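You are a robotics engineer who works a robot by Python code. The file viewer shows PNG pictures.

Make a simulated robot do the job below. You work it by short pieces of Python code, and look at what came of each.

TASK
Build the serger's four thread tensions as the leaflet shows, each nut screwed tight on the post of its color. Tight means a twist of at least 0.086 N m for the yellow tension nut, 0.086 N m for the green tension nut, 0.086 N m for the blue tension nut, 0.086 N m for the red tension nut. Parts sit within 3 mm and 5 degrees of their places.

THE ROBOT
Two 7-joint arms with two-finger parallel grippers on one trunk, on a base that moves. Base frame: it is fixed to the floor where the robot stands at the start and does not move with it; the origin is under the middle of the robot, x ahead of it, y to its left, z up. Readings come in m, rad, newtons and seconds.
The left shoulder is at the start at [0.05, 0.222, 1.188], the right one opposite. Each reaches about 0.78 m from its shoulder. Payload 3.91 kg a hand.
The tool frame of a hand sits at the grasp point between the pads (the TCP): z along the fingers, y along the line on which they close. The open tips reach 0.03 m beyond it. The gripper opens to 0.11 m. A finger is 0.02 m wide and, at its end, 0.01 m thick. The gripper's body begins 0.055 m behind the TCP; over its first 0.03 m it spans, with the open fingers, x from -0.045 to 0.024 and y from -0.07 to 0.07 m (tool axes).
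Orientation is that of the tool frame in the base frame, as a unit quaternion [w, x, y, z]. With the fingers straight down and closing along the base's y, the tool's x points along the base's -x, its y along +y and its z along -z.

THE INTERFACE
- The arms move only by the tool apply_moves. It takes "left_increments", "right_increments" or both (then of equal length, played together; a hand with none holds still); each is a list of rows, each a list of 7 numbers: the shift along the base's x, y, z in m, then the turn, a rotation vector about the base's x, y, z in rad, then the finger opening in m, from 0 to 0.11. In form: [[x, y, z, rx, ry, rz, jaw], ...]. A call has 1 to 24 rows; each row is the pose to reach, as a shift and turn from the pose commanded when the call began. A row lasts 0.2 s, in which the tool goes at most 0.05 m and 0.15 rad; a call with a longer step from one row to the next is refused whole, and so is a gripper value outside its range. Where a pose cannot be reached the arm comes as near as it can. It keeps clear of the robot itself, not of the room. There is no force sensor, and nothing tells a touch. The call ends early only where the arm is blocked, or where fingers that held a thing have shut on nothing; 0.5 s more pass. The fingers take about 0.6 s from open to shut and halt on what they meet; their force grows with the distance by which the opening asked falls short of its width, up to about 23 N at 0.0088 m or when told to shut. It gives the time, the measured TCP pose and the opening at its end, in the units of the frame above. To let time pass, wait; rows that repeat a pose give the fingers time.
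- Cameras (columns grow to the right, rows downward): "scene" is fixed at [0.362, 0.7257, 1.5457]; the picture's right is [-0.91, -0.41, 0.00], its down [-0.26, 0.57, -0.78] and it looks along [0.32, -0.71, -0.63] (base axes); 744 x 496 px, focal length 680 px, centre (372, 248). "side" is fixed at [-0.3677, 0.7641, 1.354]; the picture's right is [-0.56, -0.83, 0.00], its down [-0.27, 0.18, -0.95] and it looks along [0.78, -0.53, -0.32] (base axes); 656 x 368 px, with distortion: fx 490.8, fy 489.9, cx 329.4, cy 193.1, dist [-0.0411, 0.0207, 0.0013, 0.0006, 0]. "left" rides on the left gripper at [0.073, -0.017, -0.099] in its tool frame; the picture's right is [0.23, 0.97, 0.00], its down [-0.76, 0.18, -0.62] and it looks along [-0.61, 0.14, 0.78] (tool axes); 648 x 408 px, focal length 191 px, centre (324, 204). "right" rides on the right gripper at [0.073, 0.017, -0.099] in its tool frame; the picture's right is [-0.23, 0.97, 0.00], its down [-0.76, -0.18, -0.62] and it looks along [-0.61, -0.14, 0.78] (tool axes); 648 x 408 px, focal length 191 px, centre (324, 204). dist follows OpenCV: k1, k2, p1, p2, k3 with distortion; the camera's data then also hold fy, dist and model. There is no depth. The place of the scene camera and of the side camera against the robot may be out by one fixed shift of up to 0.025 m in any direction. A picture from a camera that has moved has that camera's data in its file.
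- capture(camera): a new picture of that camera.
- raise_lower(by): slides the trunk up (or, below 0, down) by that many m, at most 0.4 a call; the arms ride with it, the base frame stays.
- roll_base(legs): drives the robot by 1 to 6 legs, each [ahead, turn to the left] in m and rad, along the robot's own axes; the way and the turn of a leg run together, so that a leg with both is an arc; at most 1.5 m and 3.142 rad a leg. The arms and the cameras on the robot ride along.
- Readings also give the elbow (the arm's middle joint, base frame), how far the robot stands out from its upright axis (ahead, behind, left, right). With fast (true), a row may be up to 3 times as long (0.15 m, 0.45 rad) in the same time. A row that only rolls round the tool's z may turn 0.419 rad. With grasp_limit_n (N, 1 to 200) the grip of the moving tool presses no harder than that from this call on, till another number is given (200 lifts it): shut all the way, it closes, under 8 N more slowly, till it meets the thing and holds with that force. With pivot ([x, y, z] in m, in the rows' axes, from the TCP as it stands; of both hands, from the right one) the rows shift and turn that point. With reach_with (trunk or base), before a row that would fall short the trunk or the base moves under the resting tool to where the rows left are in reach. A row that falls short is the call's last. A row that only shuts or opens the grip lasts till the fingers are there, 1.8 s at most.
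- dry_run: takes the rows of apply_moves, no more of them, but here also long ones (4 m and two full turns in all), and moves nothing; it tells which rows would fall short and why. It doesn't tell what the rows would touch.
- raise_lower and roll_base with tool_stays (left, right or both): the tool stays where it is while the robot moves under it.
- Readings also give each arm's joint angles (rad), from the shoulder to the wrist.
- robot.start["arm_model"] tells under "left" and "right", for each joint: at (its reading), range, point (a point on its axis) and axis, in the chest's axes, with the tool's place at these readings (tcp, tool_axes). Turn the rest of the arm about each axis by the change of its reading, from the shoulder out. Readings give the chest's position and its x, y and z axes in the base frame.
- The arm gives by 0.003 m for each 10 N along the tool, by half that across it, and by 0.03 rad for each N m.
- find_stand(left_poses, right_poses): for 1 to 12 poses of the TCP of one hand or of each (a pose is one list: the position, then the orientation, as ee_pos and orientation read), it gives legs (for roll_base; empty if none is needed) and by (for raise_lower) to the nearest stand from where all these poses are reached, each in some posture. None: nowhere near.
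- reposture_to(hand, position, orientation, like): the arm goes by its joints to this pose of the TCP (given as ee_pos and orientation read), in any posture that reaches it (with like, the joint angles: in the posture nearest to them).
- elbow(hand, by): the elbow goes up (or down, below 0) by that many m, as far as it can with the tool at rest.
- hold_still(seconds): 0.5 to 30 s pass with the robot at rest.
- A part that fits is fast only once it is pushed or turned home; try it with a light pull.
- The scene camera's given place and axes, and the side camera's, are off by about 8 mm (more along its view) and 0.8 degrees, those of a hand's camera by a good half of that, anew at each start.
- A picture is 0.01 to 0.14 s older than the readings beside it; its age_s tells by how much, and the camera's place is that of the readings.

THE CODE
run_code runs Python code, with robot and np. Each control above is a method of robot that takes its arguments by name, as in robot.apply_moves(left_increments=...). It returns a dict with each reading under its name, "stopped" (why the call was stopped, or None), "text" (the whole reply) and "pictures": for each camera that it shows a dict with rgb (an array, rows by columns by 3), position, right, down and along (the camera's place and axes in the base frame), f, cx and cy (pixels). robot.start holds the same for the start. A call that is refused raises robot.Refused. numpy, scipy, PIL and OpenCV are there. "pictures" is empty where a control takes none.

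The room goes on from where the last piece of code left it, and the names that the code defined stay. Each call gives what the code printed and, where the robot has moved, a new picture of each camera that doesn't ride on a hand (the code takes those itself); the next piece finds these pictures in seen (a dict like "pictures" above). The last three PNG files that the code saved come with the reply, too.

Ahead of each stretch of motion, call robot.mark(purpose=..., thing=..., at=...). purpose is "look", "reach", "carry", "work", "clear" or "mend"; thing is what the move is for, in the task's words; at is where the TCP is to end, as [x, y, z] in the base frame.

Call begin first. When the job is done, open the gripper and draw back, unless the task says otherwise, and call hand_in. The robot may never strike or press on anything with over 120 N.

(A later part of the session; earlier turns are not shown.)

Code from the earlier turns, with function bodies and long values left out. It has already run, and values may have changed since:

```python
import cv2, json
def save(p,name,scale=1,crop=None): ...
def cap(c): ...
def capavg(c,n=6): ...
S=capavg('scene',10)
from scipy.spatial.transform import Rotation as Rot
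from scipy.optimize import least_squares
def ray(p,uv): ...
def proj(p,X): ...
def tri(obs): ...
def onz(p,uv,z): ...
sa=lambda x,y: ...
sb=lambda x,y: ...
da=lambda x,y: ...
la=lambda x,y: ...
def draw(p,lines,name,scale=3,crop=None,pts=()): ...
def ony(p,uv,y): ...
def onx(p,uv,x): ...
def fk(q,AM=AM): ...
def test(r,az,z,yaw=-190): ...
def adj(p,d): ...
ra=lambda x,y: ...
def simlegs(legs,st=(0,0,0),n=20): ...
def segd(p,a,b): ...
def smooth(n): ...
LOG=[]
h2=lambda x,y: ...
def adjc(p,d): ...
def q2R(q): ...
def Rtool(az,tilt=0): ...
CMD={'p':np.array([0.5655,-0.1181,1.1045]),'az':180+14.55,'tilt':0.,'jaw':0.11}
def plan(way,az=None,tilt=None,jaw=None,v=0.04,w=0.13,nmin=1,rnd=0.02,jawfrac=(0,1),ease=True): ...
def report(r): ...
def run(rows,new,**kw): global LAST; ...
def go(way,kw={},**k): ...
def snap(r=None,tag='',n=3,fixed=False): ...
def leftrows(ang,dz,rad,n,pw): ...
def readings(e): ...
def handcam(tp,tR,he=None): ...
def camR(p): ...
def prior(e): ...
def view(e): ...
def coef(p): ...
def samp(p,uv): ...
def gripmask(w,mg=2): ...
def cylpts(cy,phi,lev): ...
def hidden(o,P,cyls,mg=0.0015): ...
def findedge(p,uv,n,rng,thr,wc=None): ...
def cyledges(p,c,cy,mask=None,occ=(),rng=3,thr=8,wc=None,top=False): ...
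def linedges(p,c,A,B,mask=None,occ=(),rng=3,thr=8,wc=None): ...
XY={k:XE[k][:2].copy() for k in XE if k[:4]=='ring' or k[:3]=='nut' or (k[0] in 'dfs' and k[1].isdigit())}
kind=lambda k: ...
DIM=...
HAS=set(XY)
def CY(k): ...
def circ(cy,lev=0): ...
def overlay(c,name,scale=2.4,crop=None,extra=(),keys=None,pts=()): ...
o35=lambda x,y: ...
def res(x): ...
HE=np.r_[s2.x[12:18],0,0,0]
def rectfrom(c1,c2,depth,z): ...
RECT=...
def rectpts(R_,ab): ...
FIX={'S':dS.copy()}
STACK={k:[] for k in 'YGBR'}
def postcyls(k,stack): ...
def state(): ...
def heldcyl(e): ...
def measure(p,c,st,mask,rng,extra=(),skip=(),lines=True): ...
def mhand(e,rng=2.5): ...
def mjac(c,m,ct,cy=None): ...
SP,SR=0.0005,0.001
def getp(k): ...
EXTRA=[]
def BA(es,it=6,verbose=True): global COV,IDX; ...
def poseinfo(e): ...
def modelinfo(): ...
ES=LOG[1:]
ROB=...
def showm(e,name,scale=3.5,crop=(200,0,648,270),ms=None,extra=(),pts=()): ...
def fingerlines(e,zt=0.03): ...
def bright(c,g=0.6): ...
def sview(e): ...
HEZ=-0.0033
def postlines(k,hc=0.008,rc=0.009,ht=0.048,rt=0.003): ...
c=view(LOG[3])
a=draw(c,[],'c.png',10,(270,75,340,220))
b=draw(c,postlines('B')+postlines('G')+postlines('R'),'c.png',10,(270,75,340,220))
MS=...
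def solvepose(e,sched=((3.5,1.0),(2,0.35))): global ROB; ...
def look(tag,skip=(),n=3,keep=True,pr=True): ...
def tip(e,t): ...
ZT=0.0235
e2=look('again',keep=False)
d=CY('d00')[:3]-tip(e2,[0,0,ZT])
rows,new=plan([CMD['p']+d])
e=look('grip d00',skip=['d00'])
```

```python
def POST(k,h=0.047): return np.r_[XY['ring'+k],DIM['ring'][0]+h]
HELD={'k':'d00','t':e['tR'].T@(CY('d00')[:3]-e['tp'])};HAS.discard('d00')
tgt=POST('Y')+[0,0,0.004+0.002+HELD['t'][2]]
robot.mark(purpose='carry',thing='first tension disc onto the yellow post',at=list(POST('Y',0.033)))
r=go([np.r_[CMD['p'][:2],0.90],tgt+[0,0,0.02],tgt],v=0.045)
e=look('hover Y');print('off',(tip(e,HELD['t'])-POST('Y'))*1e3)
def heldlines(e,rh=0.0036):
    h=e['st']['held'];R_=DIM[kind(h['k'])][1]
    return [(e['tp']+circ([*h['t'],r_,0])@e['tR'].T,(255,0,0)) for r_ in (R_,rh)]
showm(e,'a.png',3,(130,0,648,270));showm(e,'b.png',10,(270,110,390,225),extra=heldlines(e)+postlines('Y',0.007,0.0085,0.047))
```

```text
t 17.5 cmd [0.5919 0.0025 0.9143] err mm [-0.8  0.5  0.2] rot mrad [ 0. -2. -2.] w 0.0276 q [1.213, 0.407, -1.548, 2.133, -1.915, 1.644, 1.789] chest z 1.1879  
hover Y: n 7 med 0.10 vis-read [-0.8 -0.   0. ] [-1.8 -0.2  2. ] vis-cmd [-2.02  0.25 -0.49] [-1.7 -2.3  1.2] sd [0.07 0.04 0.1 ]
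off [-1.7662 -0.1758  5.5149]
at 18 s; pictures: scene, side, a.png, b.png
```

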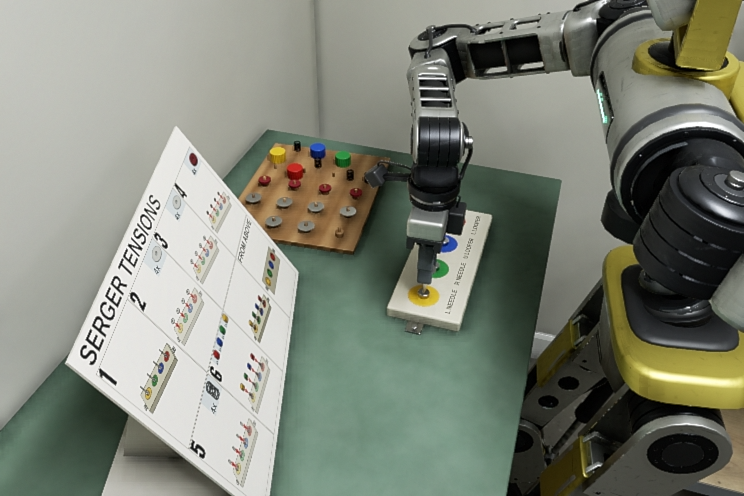

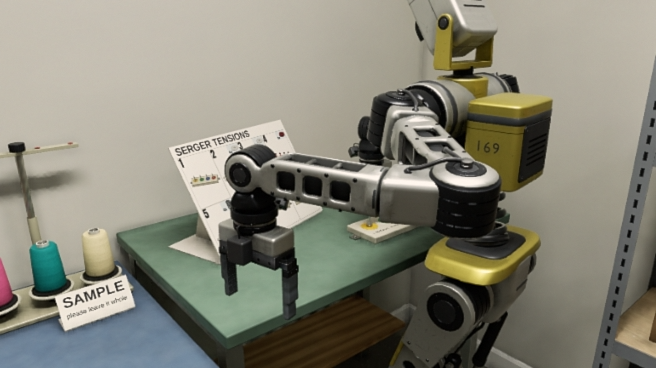

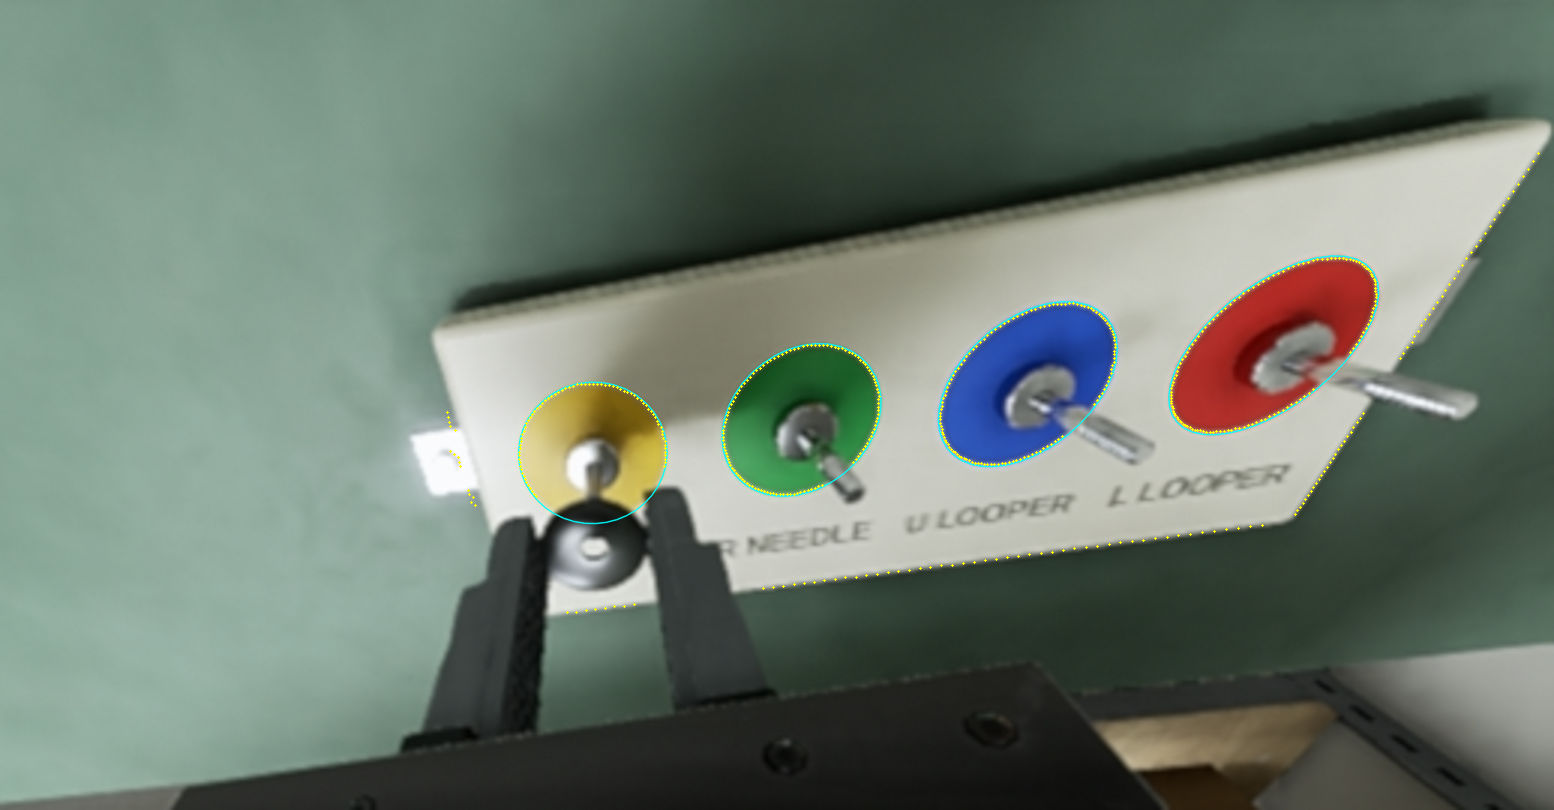

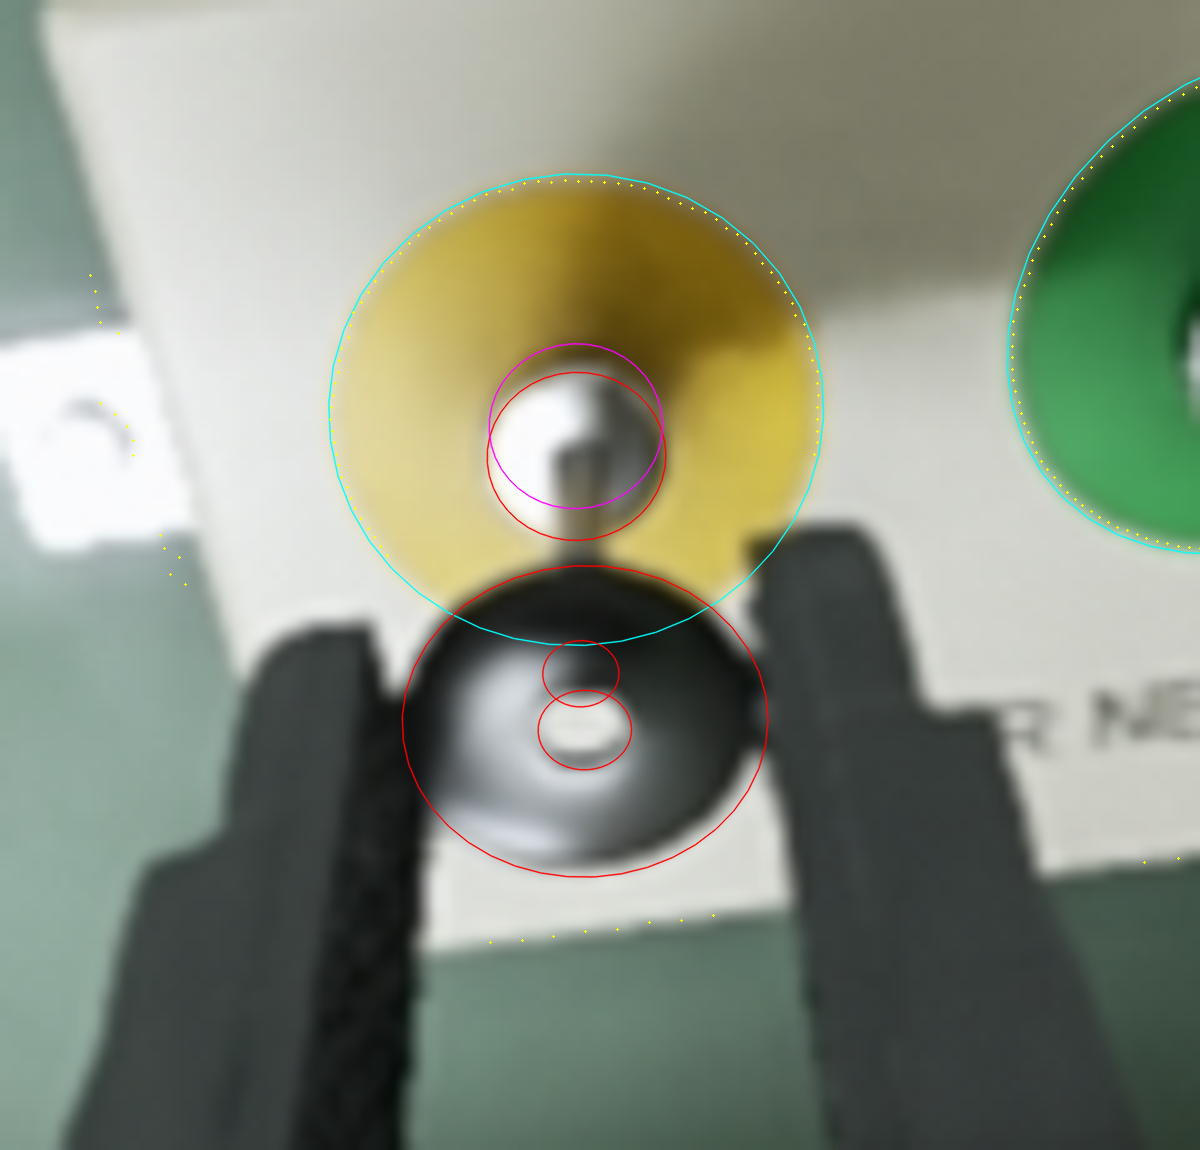

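```python
cr=np.mean([XY['ring'+k] for k in 'YGBR'],0);a=RECT['plate'][2];v=np.array([-np.sin(a),np.cos(a)])
sh=(cr-RECT['plate'][:2])@v;print(sh);RECT['plate'][:2]+=sh*v;RECT['plate'][4]+=sh
def refit(n=1,last=None):
    global MS
    for _ in range(n):
        for e in (ES if last is None else ES[-last:]):mhand(e,2)
        MS=measure(S,adj(S,FIX['S']),LOG[0]['st'],None,2,skip=('d03',));BA(ES,4)
refit(2);modelinfo()
for e in ES:print(poseinfo(e))
TH={'d':0.002,'f':0.004,'s':0.018,'nut':0.020}
def fitheld(e,update=True,hole=True):
    """part frame: world-like axes (z up) fixed in the tool"""
    h=e['st']['held'];kd=kind(h['k']);B=h.get('B',np.diag([1.,-1,-1]))   # part axes in tool
    c=handcam(np.zeros(3),B.T);t=B.T@h['t'];cy=np.r_[t,DIM[kd][1],TH[kd] if kd in 'df' else DIM[kd][2]]
    mask=gripmask(e['r']['right_width']+0.002,2);b=0
    for rng in (3,2):
        m=cyledges(e['p'],c,cy,mask,(),rng,thr=10)
        f=lambda x:np.r_[((proj(c,cylpts(np.r_[x[:2],cy[2:]],m['phi'],m['lev']))-m['uv'])*m['n']).sum(1)+x[2],(x[2]+0.5)*0.5]
        s=least_squares(f,np.r_[cy[:2],b],loss='cauchy',f_scale=0.3,x_scale=[.001,.001,1]);cy[:2]=s.x[:2];b=s.x[2]
    out=f"held {np.round(B@cy[:3]*1e3,2)} (was {np.round(h['t']*1e3,2)}) bias {b:.2f} med {np.median(np.abs(s.fun)):.2f} n {len(s.fun)}"
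    ms=[m]
    if hole and kd in 'df':
        u0=proj(c,cy[:3]-[0,0,cy[4]/2]);ang=np.arange(24)*np.pi/12;n=np.c_[np.cos(ang),np.sin(ang)]
        d,g,_=findedge(e['p'],u0+n*3.8,n,2.5,8);U=u0+n*(3.8+d)[:,None]
        if g.sum()>8:
            (ex,ey),ax,an=cv2.fitEllipse(U[g].astype(np.float32));P=onz(c,(ex,ey),cy[2]-cy[4]/2)
            out+=f" hole {np.round((B@P)[:2]*1e3,2)} size {np.round(np.array(ax)*0.76,1)}";ms.append({'uv':U[g]})
    print(out)
    if update: h['t']=B@cy[:3];HELD['t']=h['t'].copy()
    return ms
e=ES[-1];g0=ES[-2];HELD['t']=g0['tR'].T@(CY('d00')[:3]-g0['tp']);e['st']['held']['t']=HELD['t'].copy()
ms=fitheld(e);print('off',(tip(e,HELD['t'])-POST('Y'))*1e3)
pl_=[x for k in 'GBR' for x in postlines(k,0.006,0.0085,0.046)]
draw(view(e),pl_,'a.png',6.5,(385,95,630,175));draw(sview(e),heldlines(e)[:1],'b.png',16,(400,245,455,305));
```

```text
-0.0016926564037404793
HE [ 4.7668 -0.9834 -3.2967  5.8546  2.8033 -1.3879] [ 0.0665  0.1005 -0.2443] sd [0.3872 0.2413 0.0999 0.6194 0.9327 1.4937]
ring [838.6789  24.0449  -0.    ] [0.4179 0.0486 0.001 ]
d [839.3638  14.1165   0.6608] [0.3971 0.0327 0.0994]
f [841.2863  11.4572   0.3179] [0.4066 0.0374 0.0973]
s [845.7957   6.653   16.8601] [0.4832 0.0899 0.1807]
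nut [847.4678  15.053   18.6783] [0.5307 0.1968 0.3231]
{'board': array([ 0.8843, -0.1852,  0.193 ,  0.12  ,  0.15  ,  0.8273]), 'plate': array([ 0.5943, -0.0969,  0.1113,  0.0544,  0.1392,  0.8371])} {('b', 'ring', 'h'): -0.54, ('b', 'd', 'h'): 0.01, ('b', 'f', 'h'): -0.16, ('b', 'nut', 'h'): -0.21, ('b', 'plate', 'h'): 0.07, ('b', 's', 'h'): -0.1, ('b', 'board', 'h'): -0.16, ('b', 'd', 's'): -0.03, ('b', 'f', 's'): -0.09, ('b', 'nut', 's'): -0.11, ('b', 'ring', 's'): -0.32, ('b', 's', 's'): -0.03, ('b', 'board', 's'): 0.02, ('b', 'plate', 's'): 0.03}
roll1: n 3 med 0.09 vis-read [ 0.1 -0.2 -0.6] [-0.9  0.5 -1.5]
roll2: n 14 med 0.08 vis-read [0.  0.  0.2] [-0.3  0.8 -1.5]
way1: n 21 med 0.11 vis-read [0.1 0.5 0.2] [-0.2 -0.8  1. ] vis-cmd [-0.03 -0.01 -0.77] [-2.3  1.  -1.8]
hover d00: n 12 med 0.14 vis-read [-0.1  0.1  0. ] [-0.  -0.1  0.4] vis-cmd [ 0.5   0.74 -0.15] [-4.6 -0.1  0.2]
at d00: n 10 med 0.12 vis-read [0.3 0.  0.2] [1.  0.8 0.5] vis-cmd [ 0.99 -1.28  0.78] [-4.3  1.4  0.6]
grip d00: n 9 med 0.12 vis-read [ 0.1 -0.6  0. ] [ 0.4  0.7 -0.3] vis-cmd [ 0.84 -1.04  0.31] [1.4 4.2 1.4]
hover Y: n 7 med 0.08 vis-read [-0.5  0.1 -0. ] [-1.6 -0.7  1.4] vis-cmd [-1.76  0.39 -0.52] [-1.5 -2.8  0.6]
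held [ 0.02  0.07 22.71] (was [ 0.17  0.5  22.71]) bias -0.98 med 0.13 n 59 hole [0.24 0.54] size [4.3 6.5]
off [-1.9631  0.2633  5.3617]
at 18 s; pictures: a.png, b.png
```

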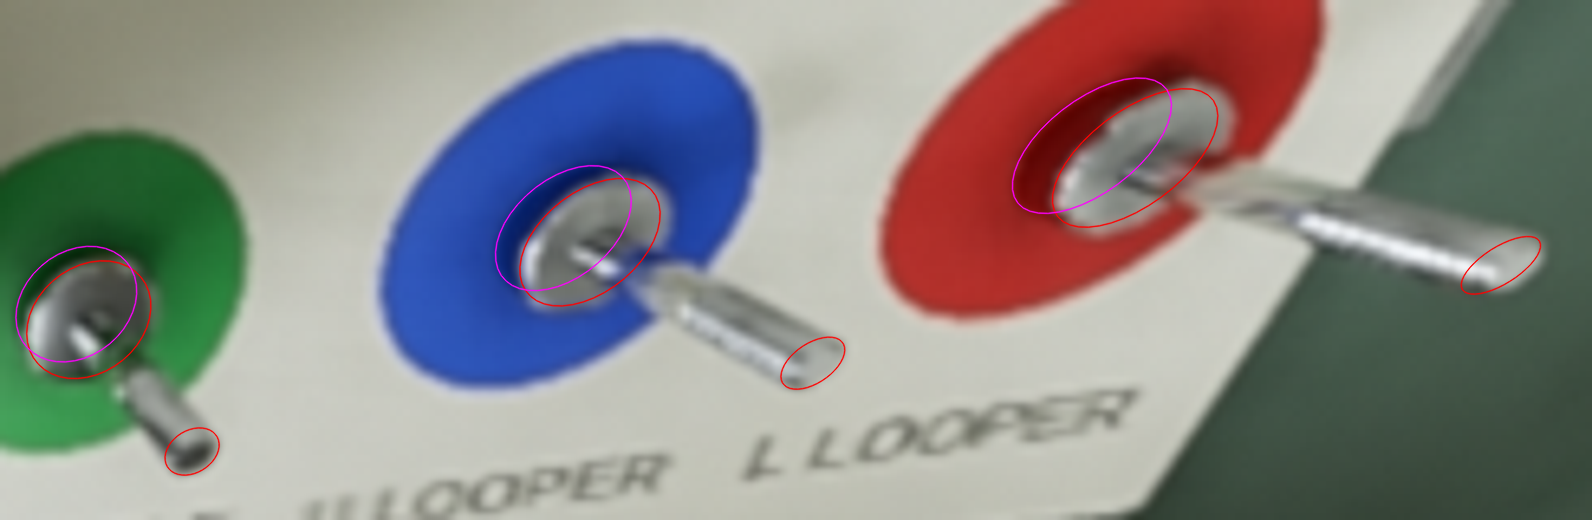

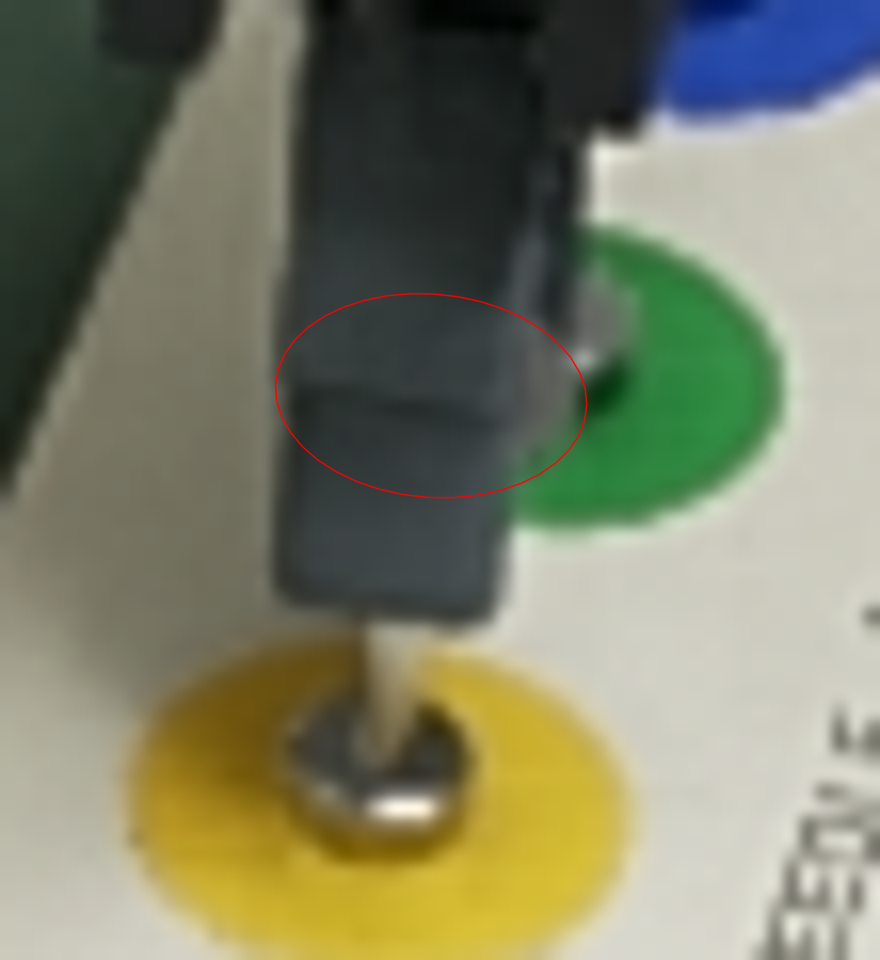

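```python
def POST(k,h=0.0465): return np.r_[XY['ring'+k],DIM['ring'][0]+h]
d=POST('Y')+[0,0,0.004]-tip(e,HELD['t']);print(d)
r=go([CMD['p']+d])
e=look('align Y');print('off',(tip(e,HELD['t'])-POST('Y'))*1e3)
```

```text
[ 0.002  -0.0003 -0.0019]
t 18.0 cmd [0.5939 0.0023 0.9124] err mm [-1.4  0.4 -0.4] rot mrad [ 0.  0. -2.] w 0.0276 q [1.211, 0.41, -1.55, 2.126, -1.918, 1.637, 1.778] chest z 1.1879  
align Y: n 7 med 0.10 vis-read [-0.2  0.3 -0.4] [-1.5 -1.   1.7] vis-cmd [-1.59  0.62 -0.6 ] [-0.2 -1.8  1.9] sd [0.07 0.04 0.1 ]
off [0.146  0.2578 3.9126]
at 18 s; pictures: scene, side
```

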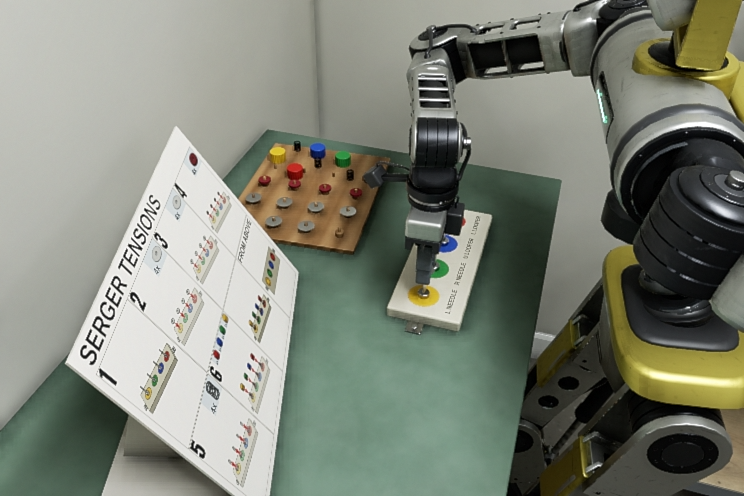

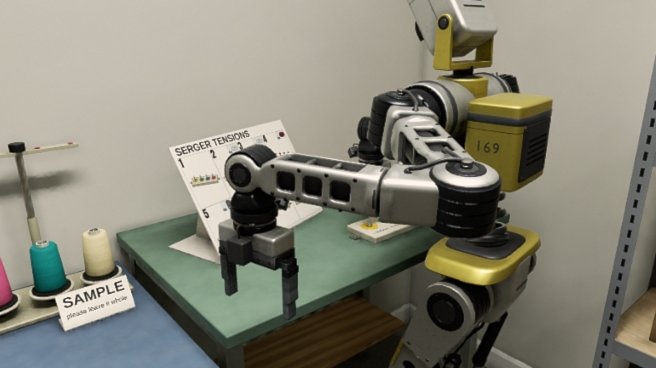

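```python
d=POST('Y')+[0,0,-0.003]-tip(e,HELD['t']);print(d)
r=go([CMD['p']+d],nmin=3)
e=look('thread Y');print('off',(tip(e,HELD['t'])-POST('Y'))*1e3)
ms=fitheld(e,False,False)
draw(view(e),heldlines(e)[:1],'a.png',8,(270,130,390,215));
```

```text
[-0.0001 -0.0003 -0.0069]
t 18.9 cmd [0.5937 0.002  0.9055] err mm [-0.9  1.   2.2] rot mrad [ 4.  0. -0.] w 0.028 q [1.203, 0.415, -1.559, 2.117, -1.932, 1.623, 1.77] chest z 1.1879  
thread Y: n 7 med 0.10 vis-read [ 0.5 -0.1 -0.3] [-1.6 -1.2  2.1] vis-cmd [-0.    0.74  1.02] [ 2.5 -1.4  1.2] sd [0.07 0.04 0.09]
off [ 1.5757  0.1763 -1.3751]
held [-0.74 -0.27 22.71] (was [ 0.02  0.07 22.71]) bias 0.95 med 0.50 n 61
at 19 s; pictures: scene, side, a.png
```

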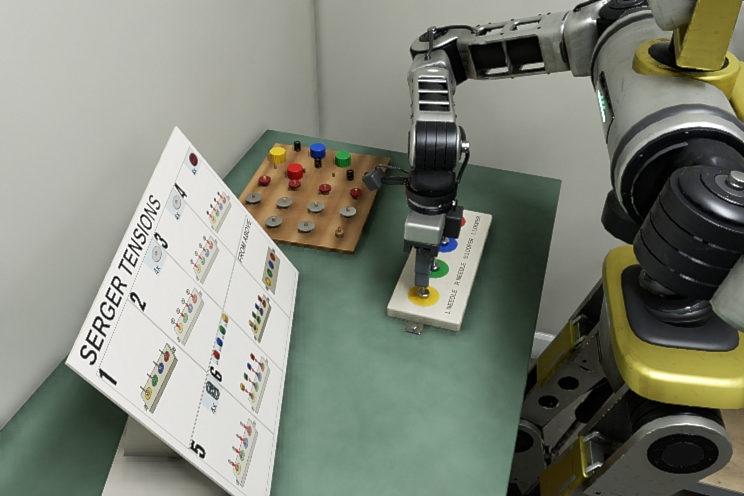

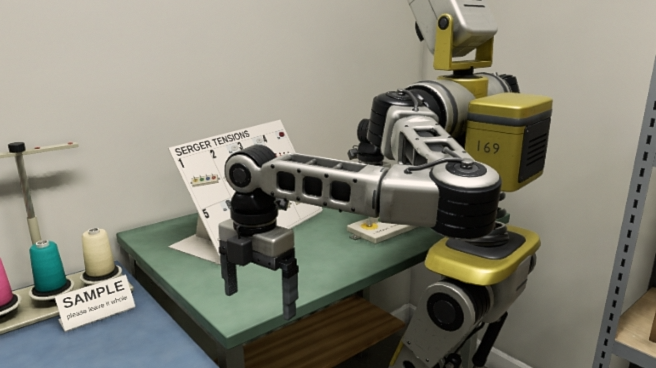

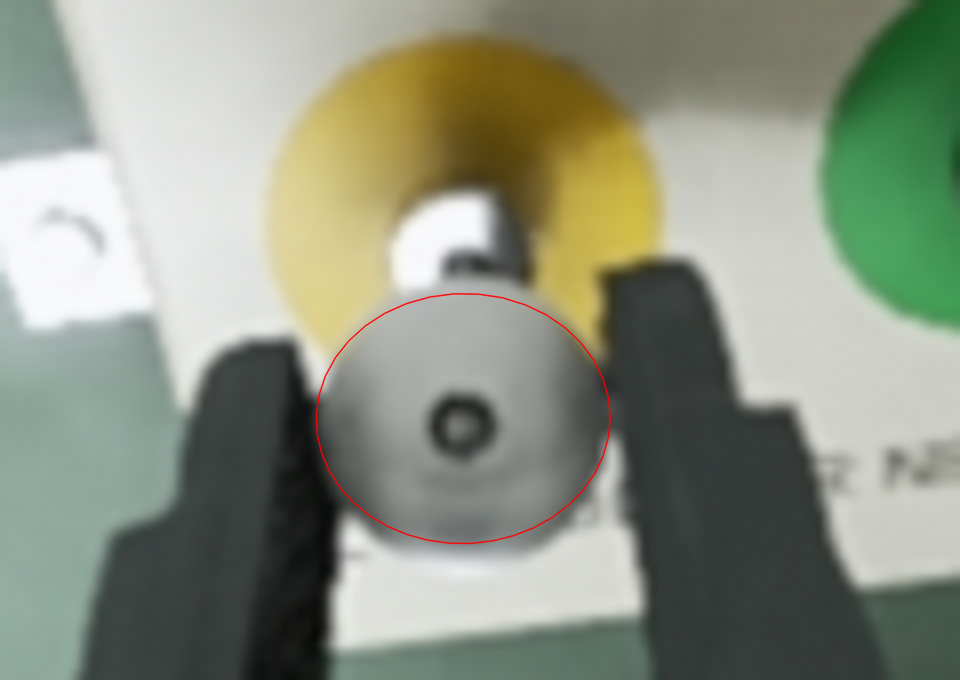

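```python
def tiltlines(e,t,th,R_=0.014,rh=0.0035,thick=0.002):
    M=Rot.from_rotvec([0,np.radians(th),0]).as_matrix()
    return [(e['tp']+(np.array(t)+circ([0,0,z,r_,0])@M.T)@e['tR'].T,col) for r_,z,col in ((R_,0,(255,0,0)),(rh,0,(255,0,0)))]
ims=[draw(view(e),[],'a.png',12,(303,158,353,208))]
for th in (-20,-30,-40):
    ims.append(draw(view(e),tiltlines(e,HELD['t'],th)+[(circ([*POST('Y'),0.003,0]),(0,255,255))],'a.png',12,(303,158,353,208)))
save(np.vstack([np.hstack(ims[:2]),np.hstack(ims[2:])]),'a.png')
draw(bright(sview(e)),tiltlines(e,HELD['t'],-30)[:1],'b.png',16,(400,245,455,305));
```

```text
at 19 s; pictures: a.png, b.png
```

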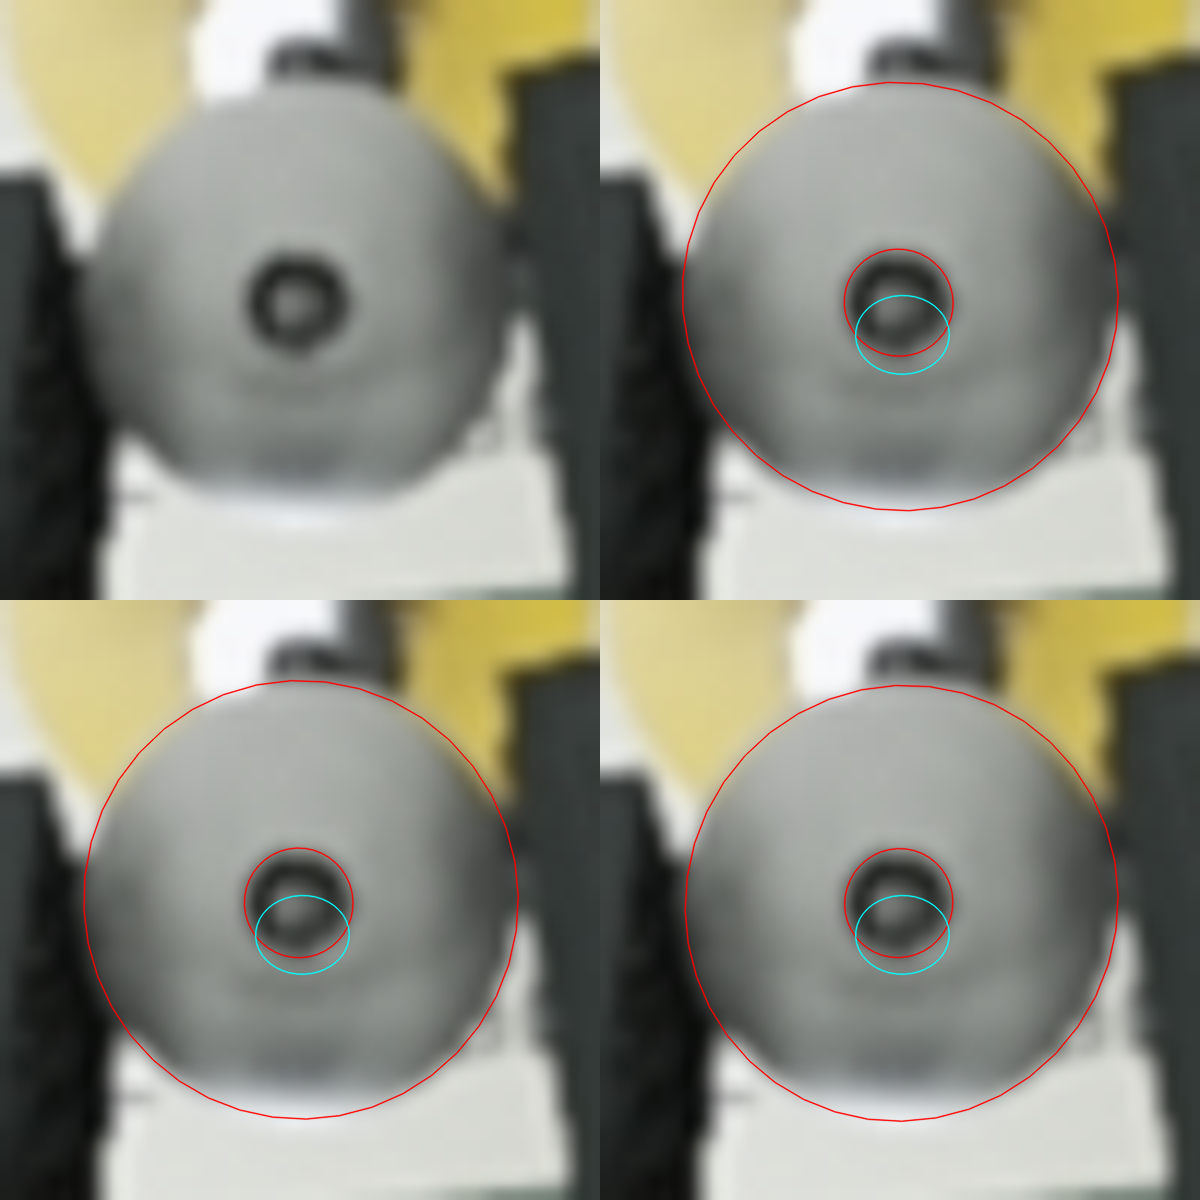

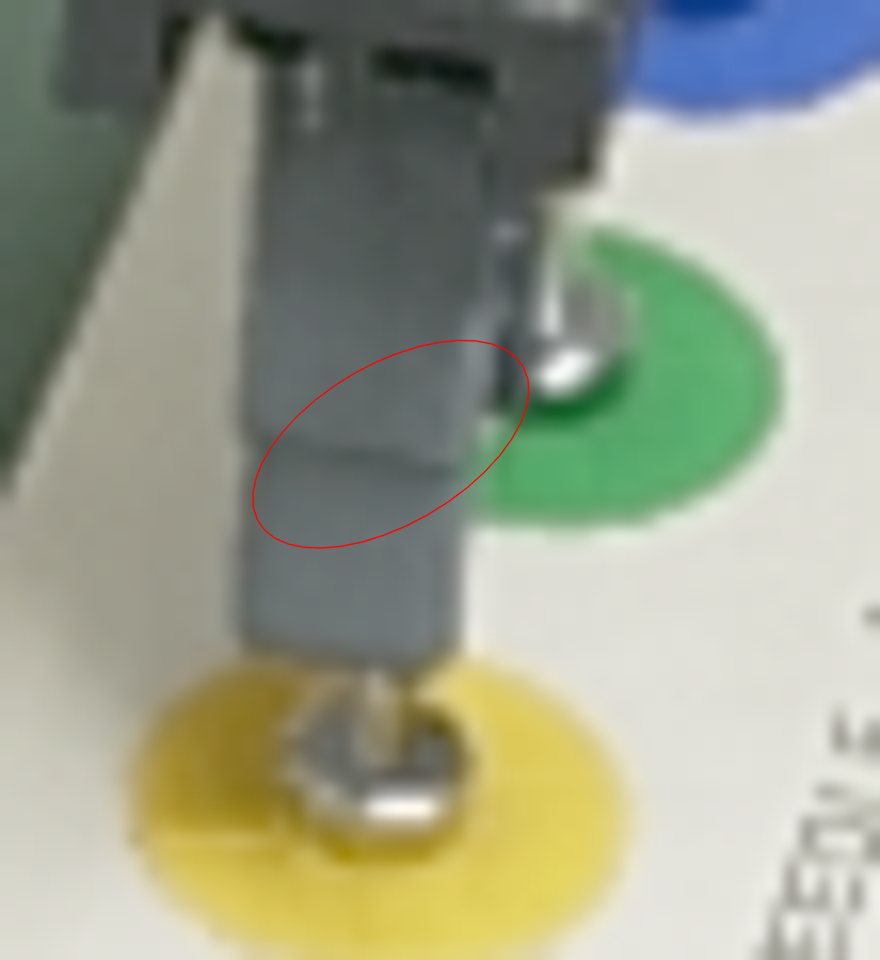

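```python
robot.mark(purpose='mend',thing='tilted tension disc on the yellow post',at=list(POST('Y',0.033)))
r=go([CMD['p']+[-0.0011,-0.0002,0.0018]])
e=look('ease Y',keep=False);print('off',(tip(e,HELD['t'])-POST('Y'))*1e3)
def closeup(e,k,name='a.png',sc=10):
    a=draw(view(e),[],name,sc,(295,150,361,212));b=draw(view(e),heldlines(e)+[(circ([*POST(k),0.003,0]),(0,255,255))],name,sc,(295,150,361,212));save(np.hstack([a,b]),name)
closeup(e,'Y')
ES[:]=[x for x in ES if x['tag']!='thread Y']
```

```text
t 19.4 cmd [0.5926 0.0018 0.9073] err mm [-1.9  0.2  0. ] rot mrad [ 4.  0. -0.] w 0.0275 q [1.201, 0.417, -1.56, 2.124, -1.934, 1.627, 1.775] chest z 1.1878  
ease Y: n 7 med 0.09 vis-read [0.1 0.4 0.1] [-0.8 -1.   2.1] vis-cmd [-0.37  0.09 -0.73] [ 1.8 -2.1  1.9] sd [0.07 0.04 0.09]
off [ 0.1305 -0.6898 -1.3216]
at 19 s; pictures: scene, side, a.png
```

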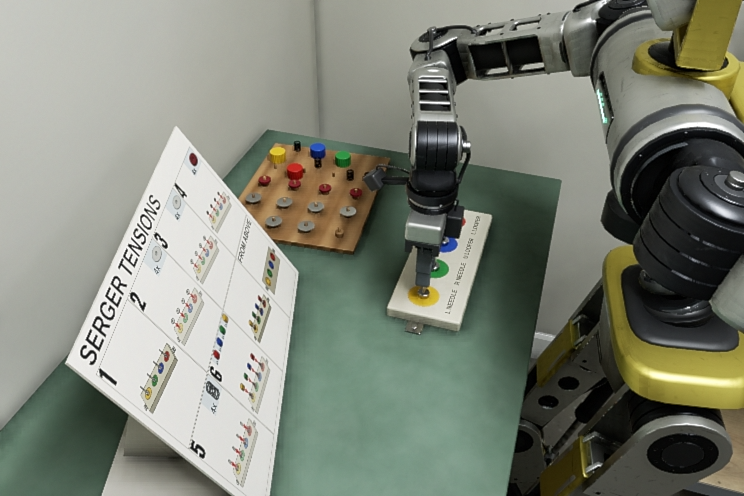

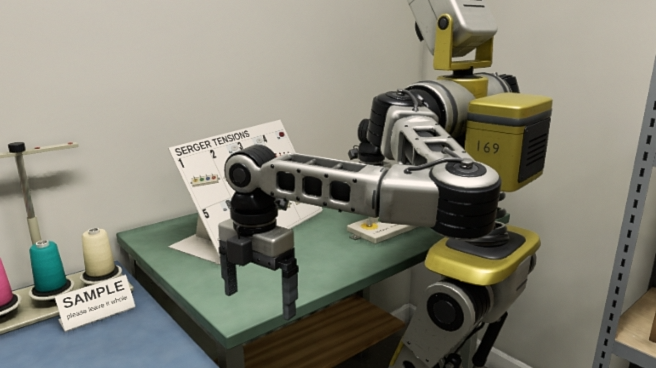

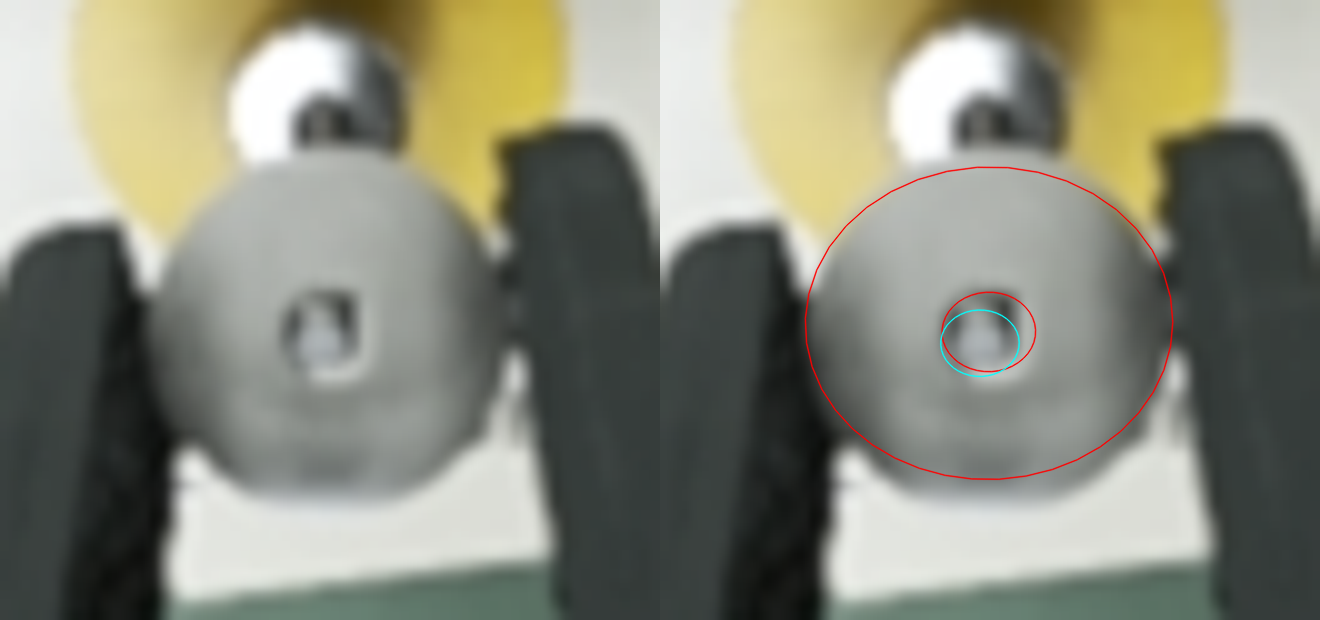

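```python
r=go([CMD['p']+[-0.0002,0.0004,-0.003]])
e=look('slide Y',keep=False);print('off',(tip(e,HELD['t'])-POST('Y'))*1e3)
closeup(e,'Y')
```

```text
t 19.8 cmd [0.5924 0.0022 0.9043] err mm [-0.5 -0.8  1.8] rot mrad [ 4.  0. -0.] w 0.0275 q [1.197, 0.414, -1.562, 2.121, -1.939, 1.625, 1.773] chest z 1.1879  
slide Y: n 7 med 0.08 vis-read [ 0.1  0.6 -0.2] [-1.5 -0.9  1. ] vis-cmd [-0.51  0.11  0.5 ] [ 1.2 -2.4  1.4] sd [0.07 0.04 0.09]
off [-0.2039 -0.2754 -3.0903]
at 20 s; pictures: scene, side, a.png
```

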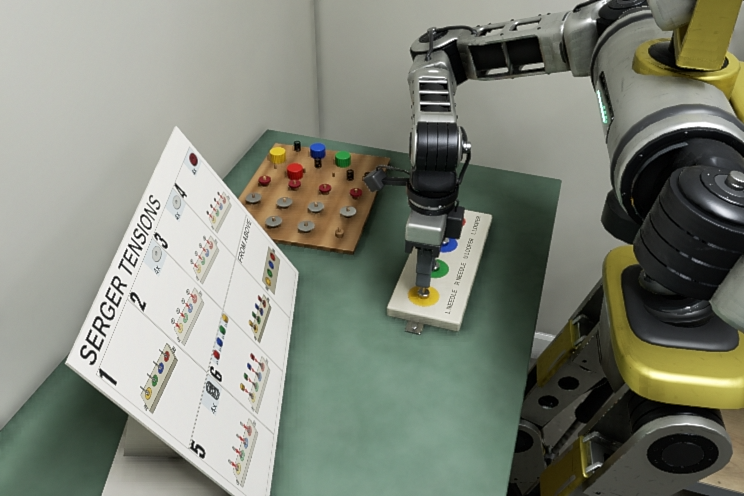

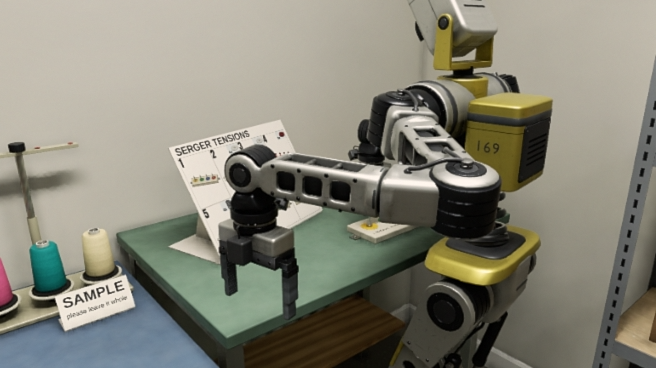

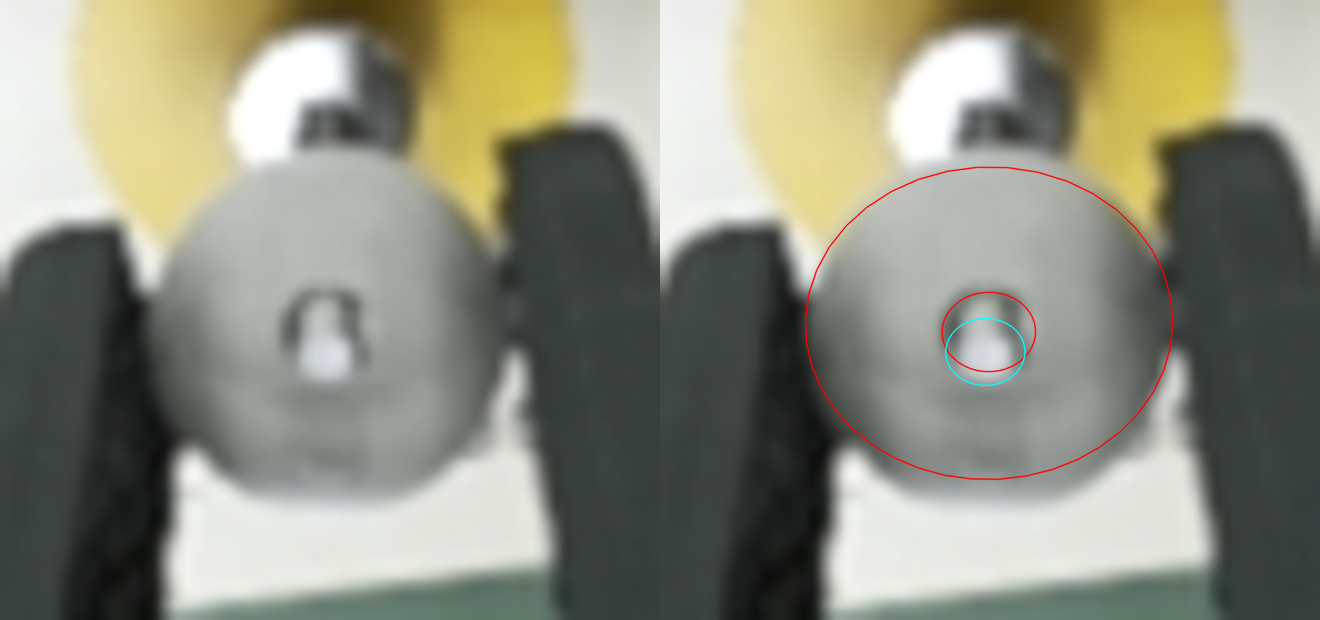

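```python
robot.mark(purpose='carry',thing='first tension disc down the yellow post',at=list(POST('Y',0.035)))
d=POST('Y',0.012)-tip(e,HELD['t']);d[:2]*=0.5
r=go([CMD['p']+d],nmin=4)
e=look('down Y',keep=False);print('off',(tip(e,HELD['t'])-POST('Y',0))*1e3)
closeup(e,'Y')
```

```text
t 21.0 cmd [0.5925 0.0024 0.8729] err mm [ 0.8 -0.8  1.7] rot mrad [-0.  4. -0.] w 0.0275 q [1.143, 0.412, -1.616, 2.072, -2.016, 1.571, 1.747] chest z 1.1879  
down Y: n 7 med 0.09 vis-read [-0.   0.5 -0. ] [ 0.4 -2.   0.4] vis-cmd [-0.18  0.32  0.  ] [0.2 0.6 0.8] sd [0.05 0.03 0.08]
off [ 0.1517  0.0454 11.4983]
at 21 s; pictures: scene, side, a.png
```

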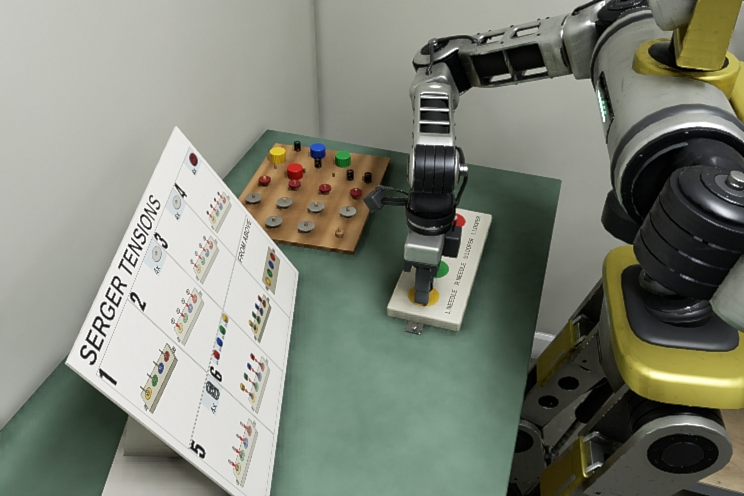

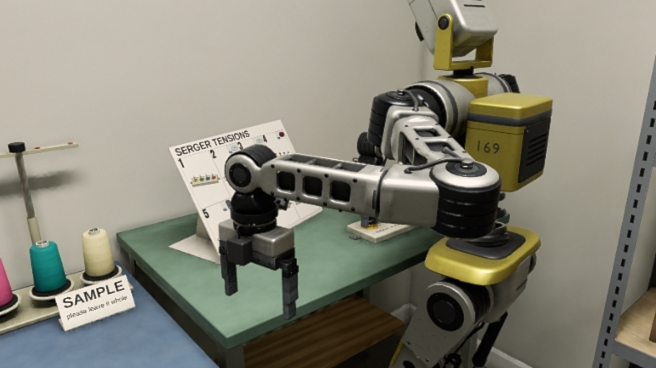

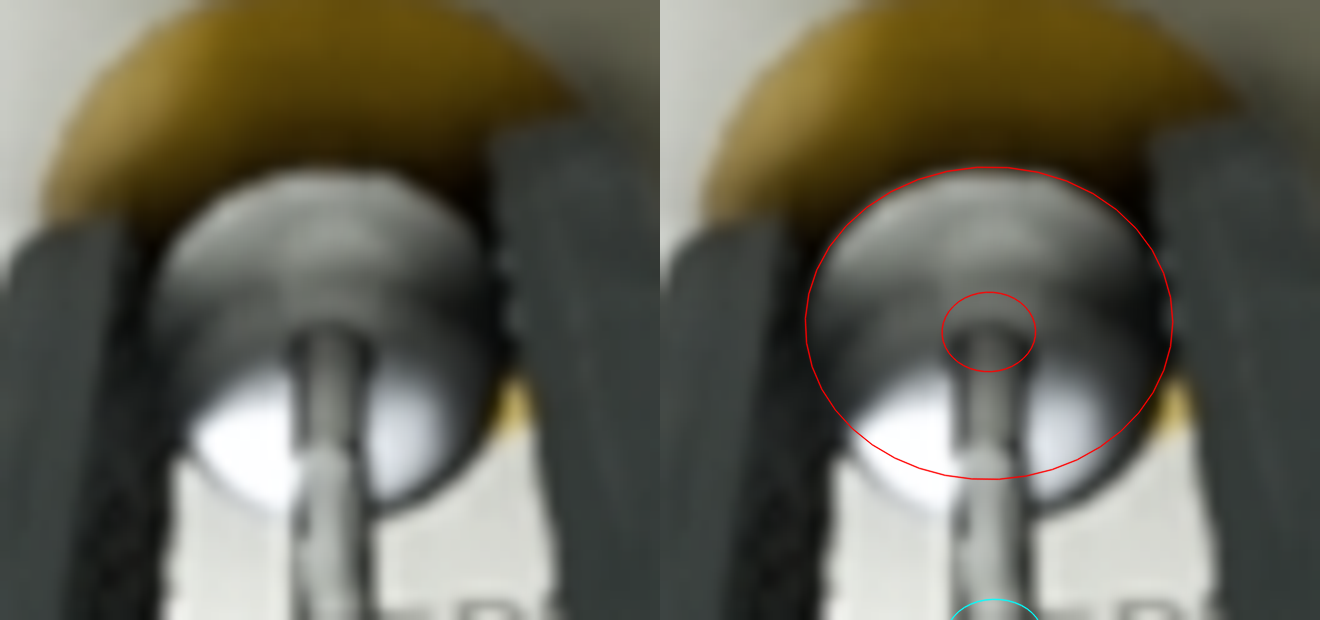

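```python
def jaw(w,**kw):
    return run([[0,0,0,0,0,0,float(w)]],{'jaw':w},**kw)
robot.mark(purpose='clear',thing='tension disc on the yellow post',at=list(CMD['p']))
jaw(0.038);HELD=None;STACK['Y'].append('d')
e=look('rel Y')
def seatview(e,k,h,r_,name='a.png',sc=10):
    a=draw(view(e),[],name,sc,(295,140,361,212));b=draw(view(e),[(circ([*POST(k,h),r_,0]),(255,0,0))],name,sc,(295,140,361,212));save(np.hstack([a,b]),name)
seatview(e,'Y',0.0085,0.014)
```

```text
t 21.6 cmd [0.5925 0.0024 0.8729] err mm [1.8 0.9 0.7] rot mrad [-0.  2. -0.] w 0.0373 q [1.143, 0.412, -1.614, 2.068, -2.016, 1.571, 1.744] chest z 1.1879  
rel Y: n 7 med 0.10 vis-read [-0.1 -0.1  0.3] [ 0.3 -2.  -0.3] vis-cmd [ 1.05  0.74 -0.21] [ 0.  -1.1  0.2] sd [0.05 0.03 0.08]
at 22 s; pictures: scene, side, a.png
```

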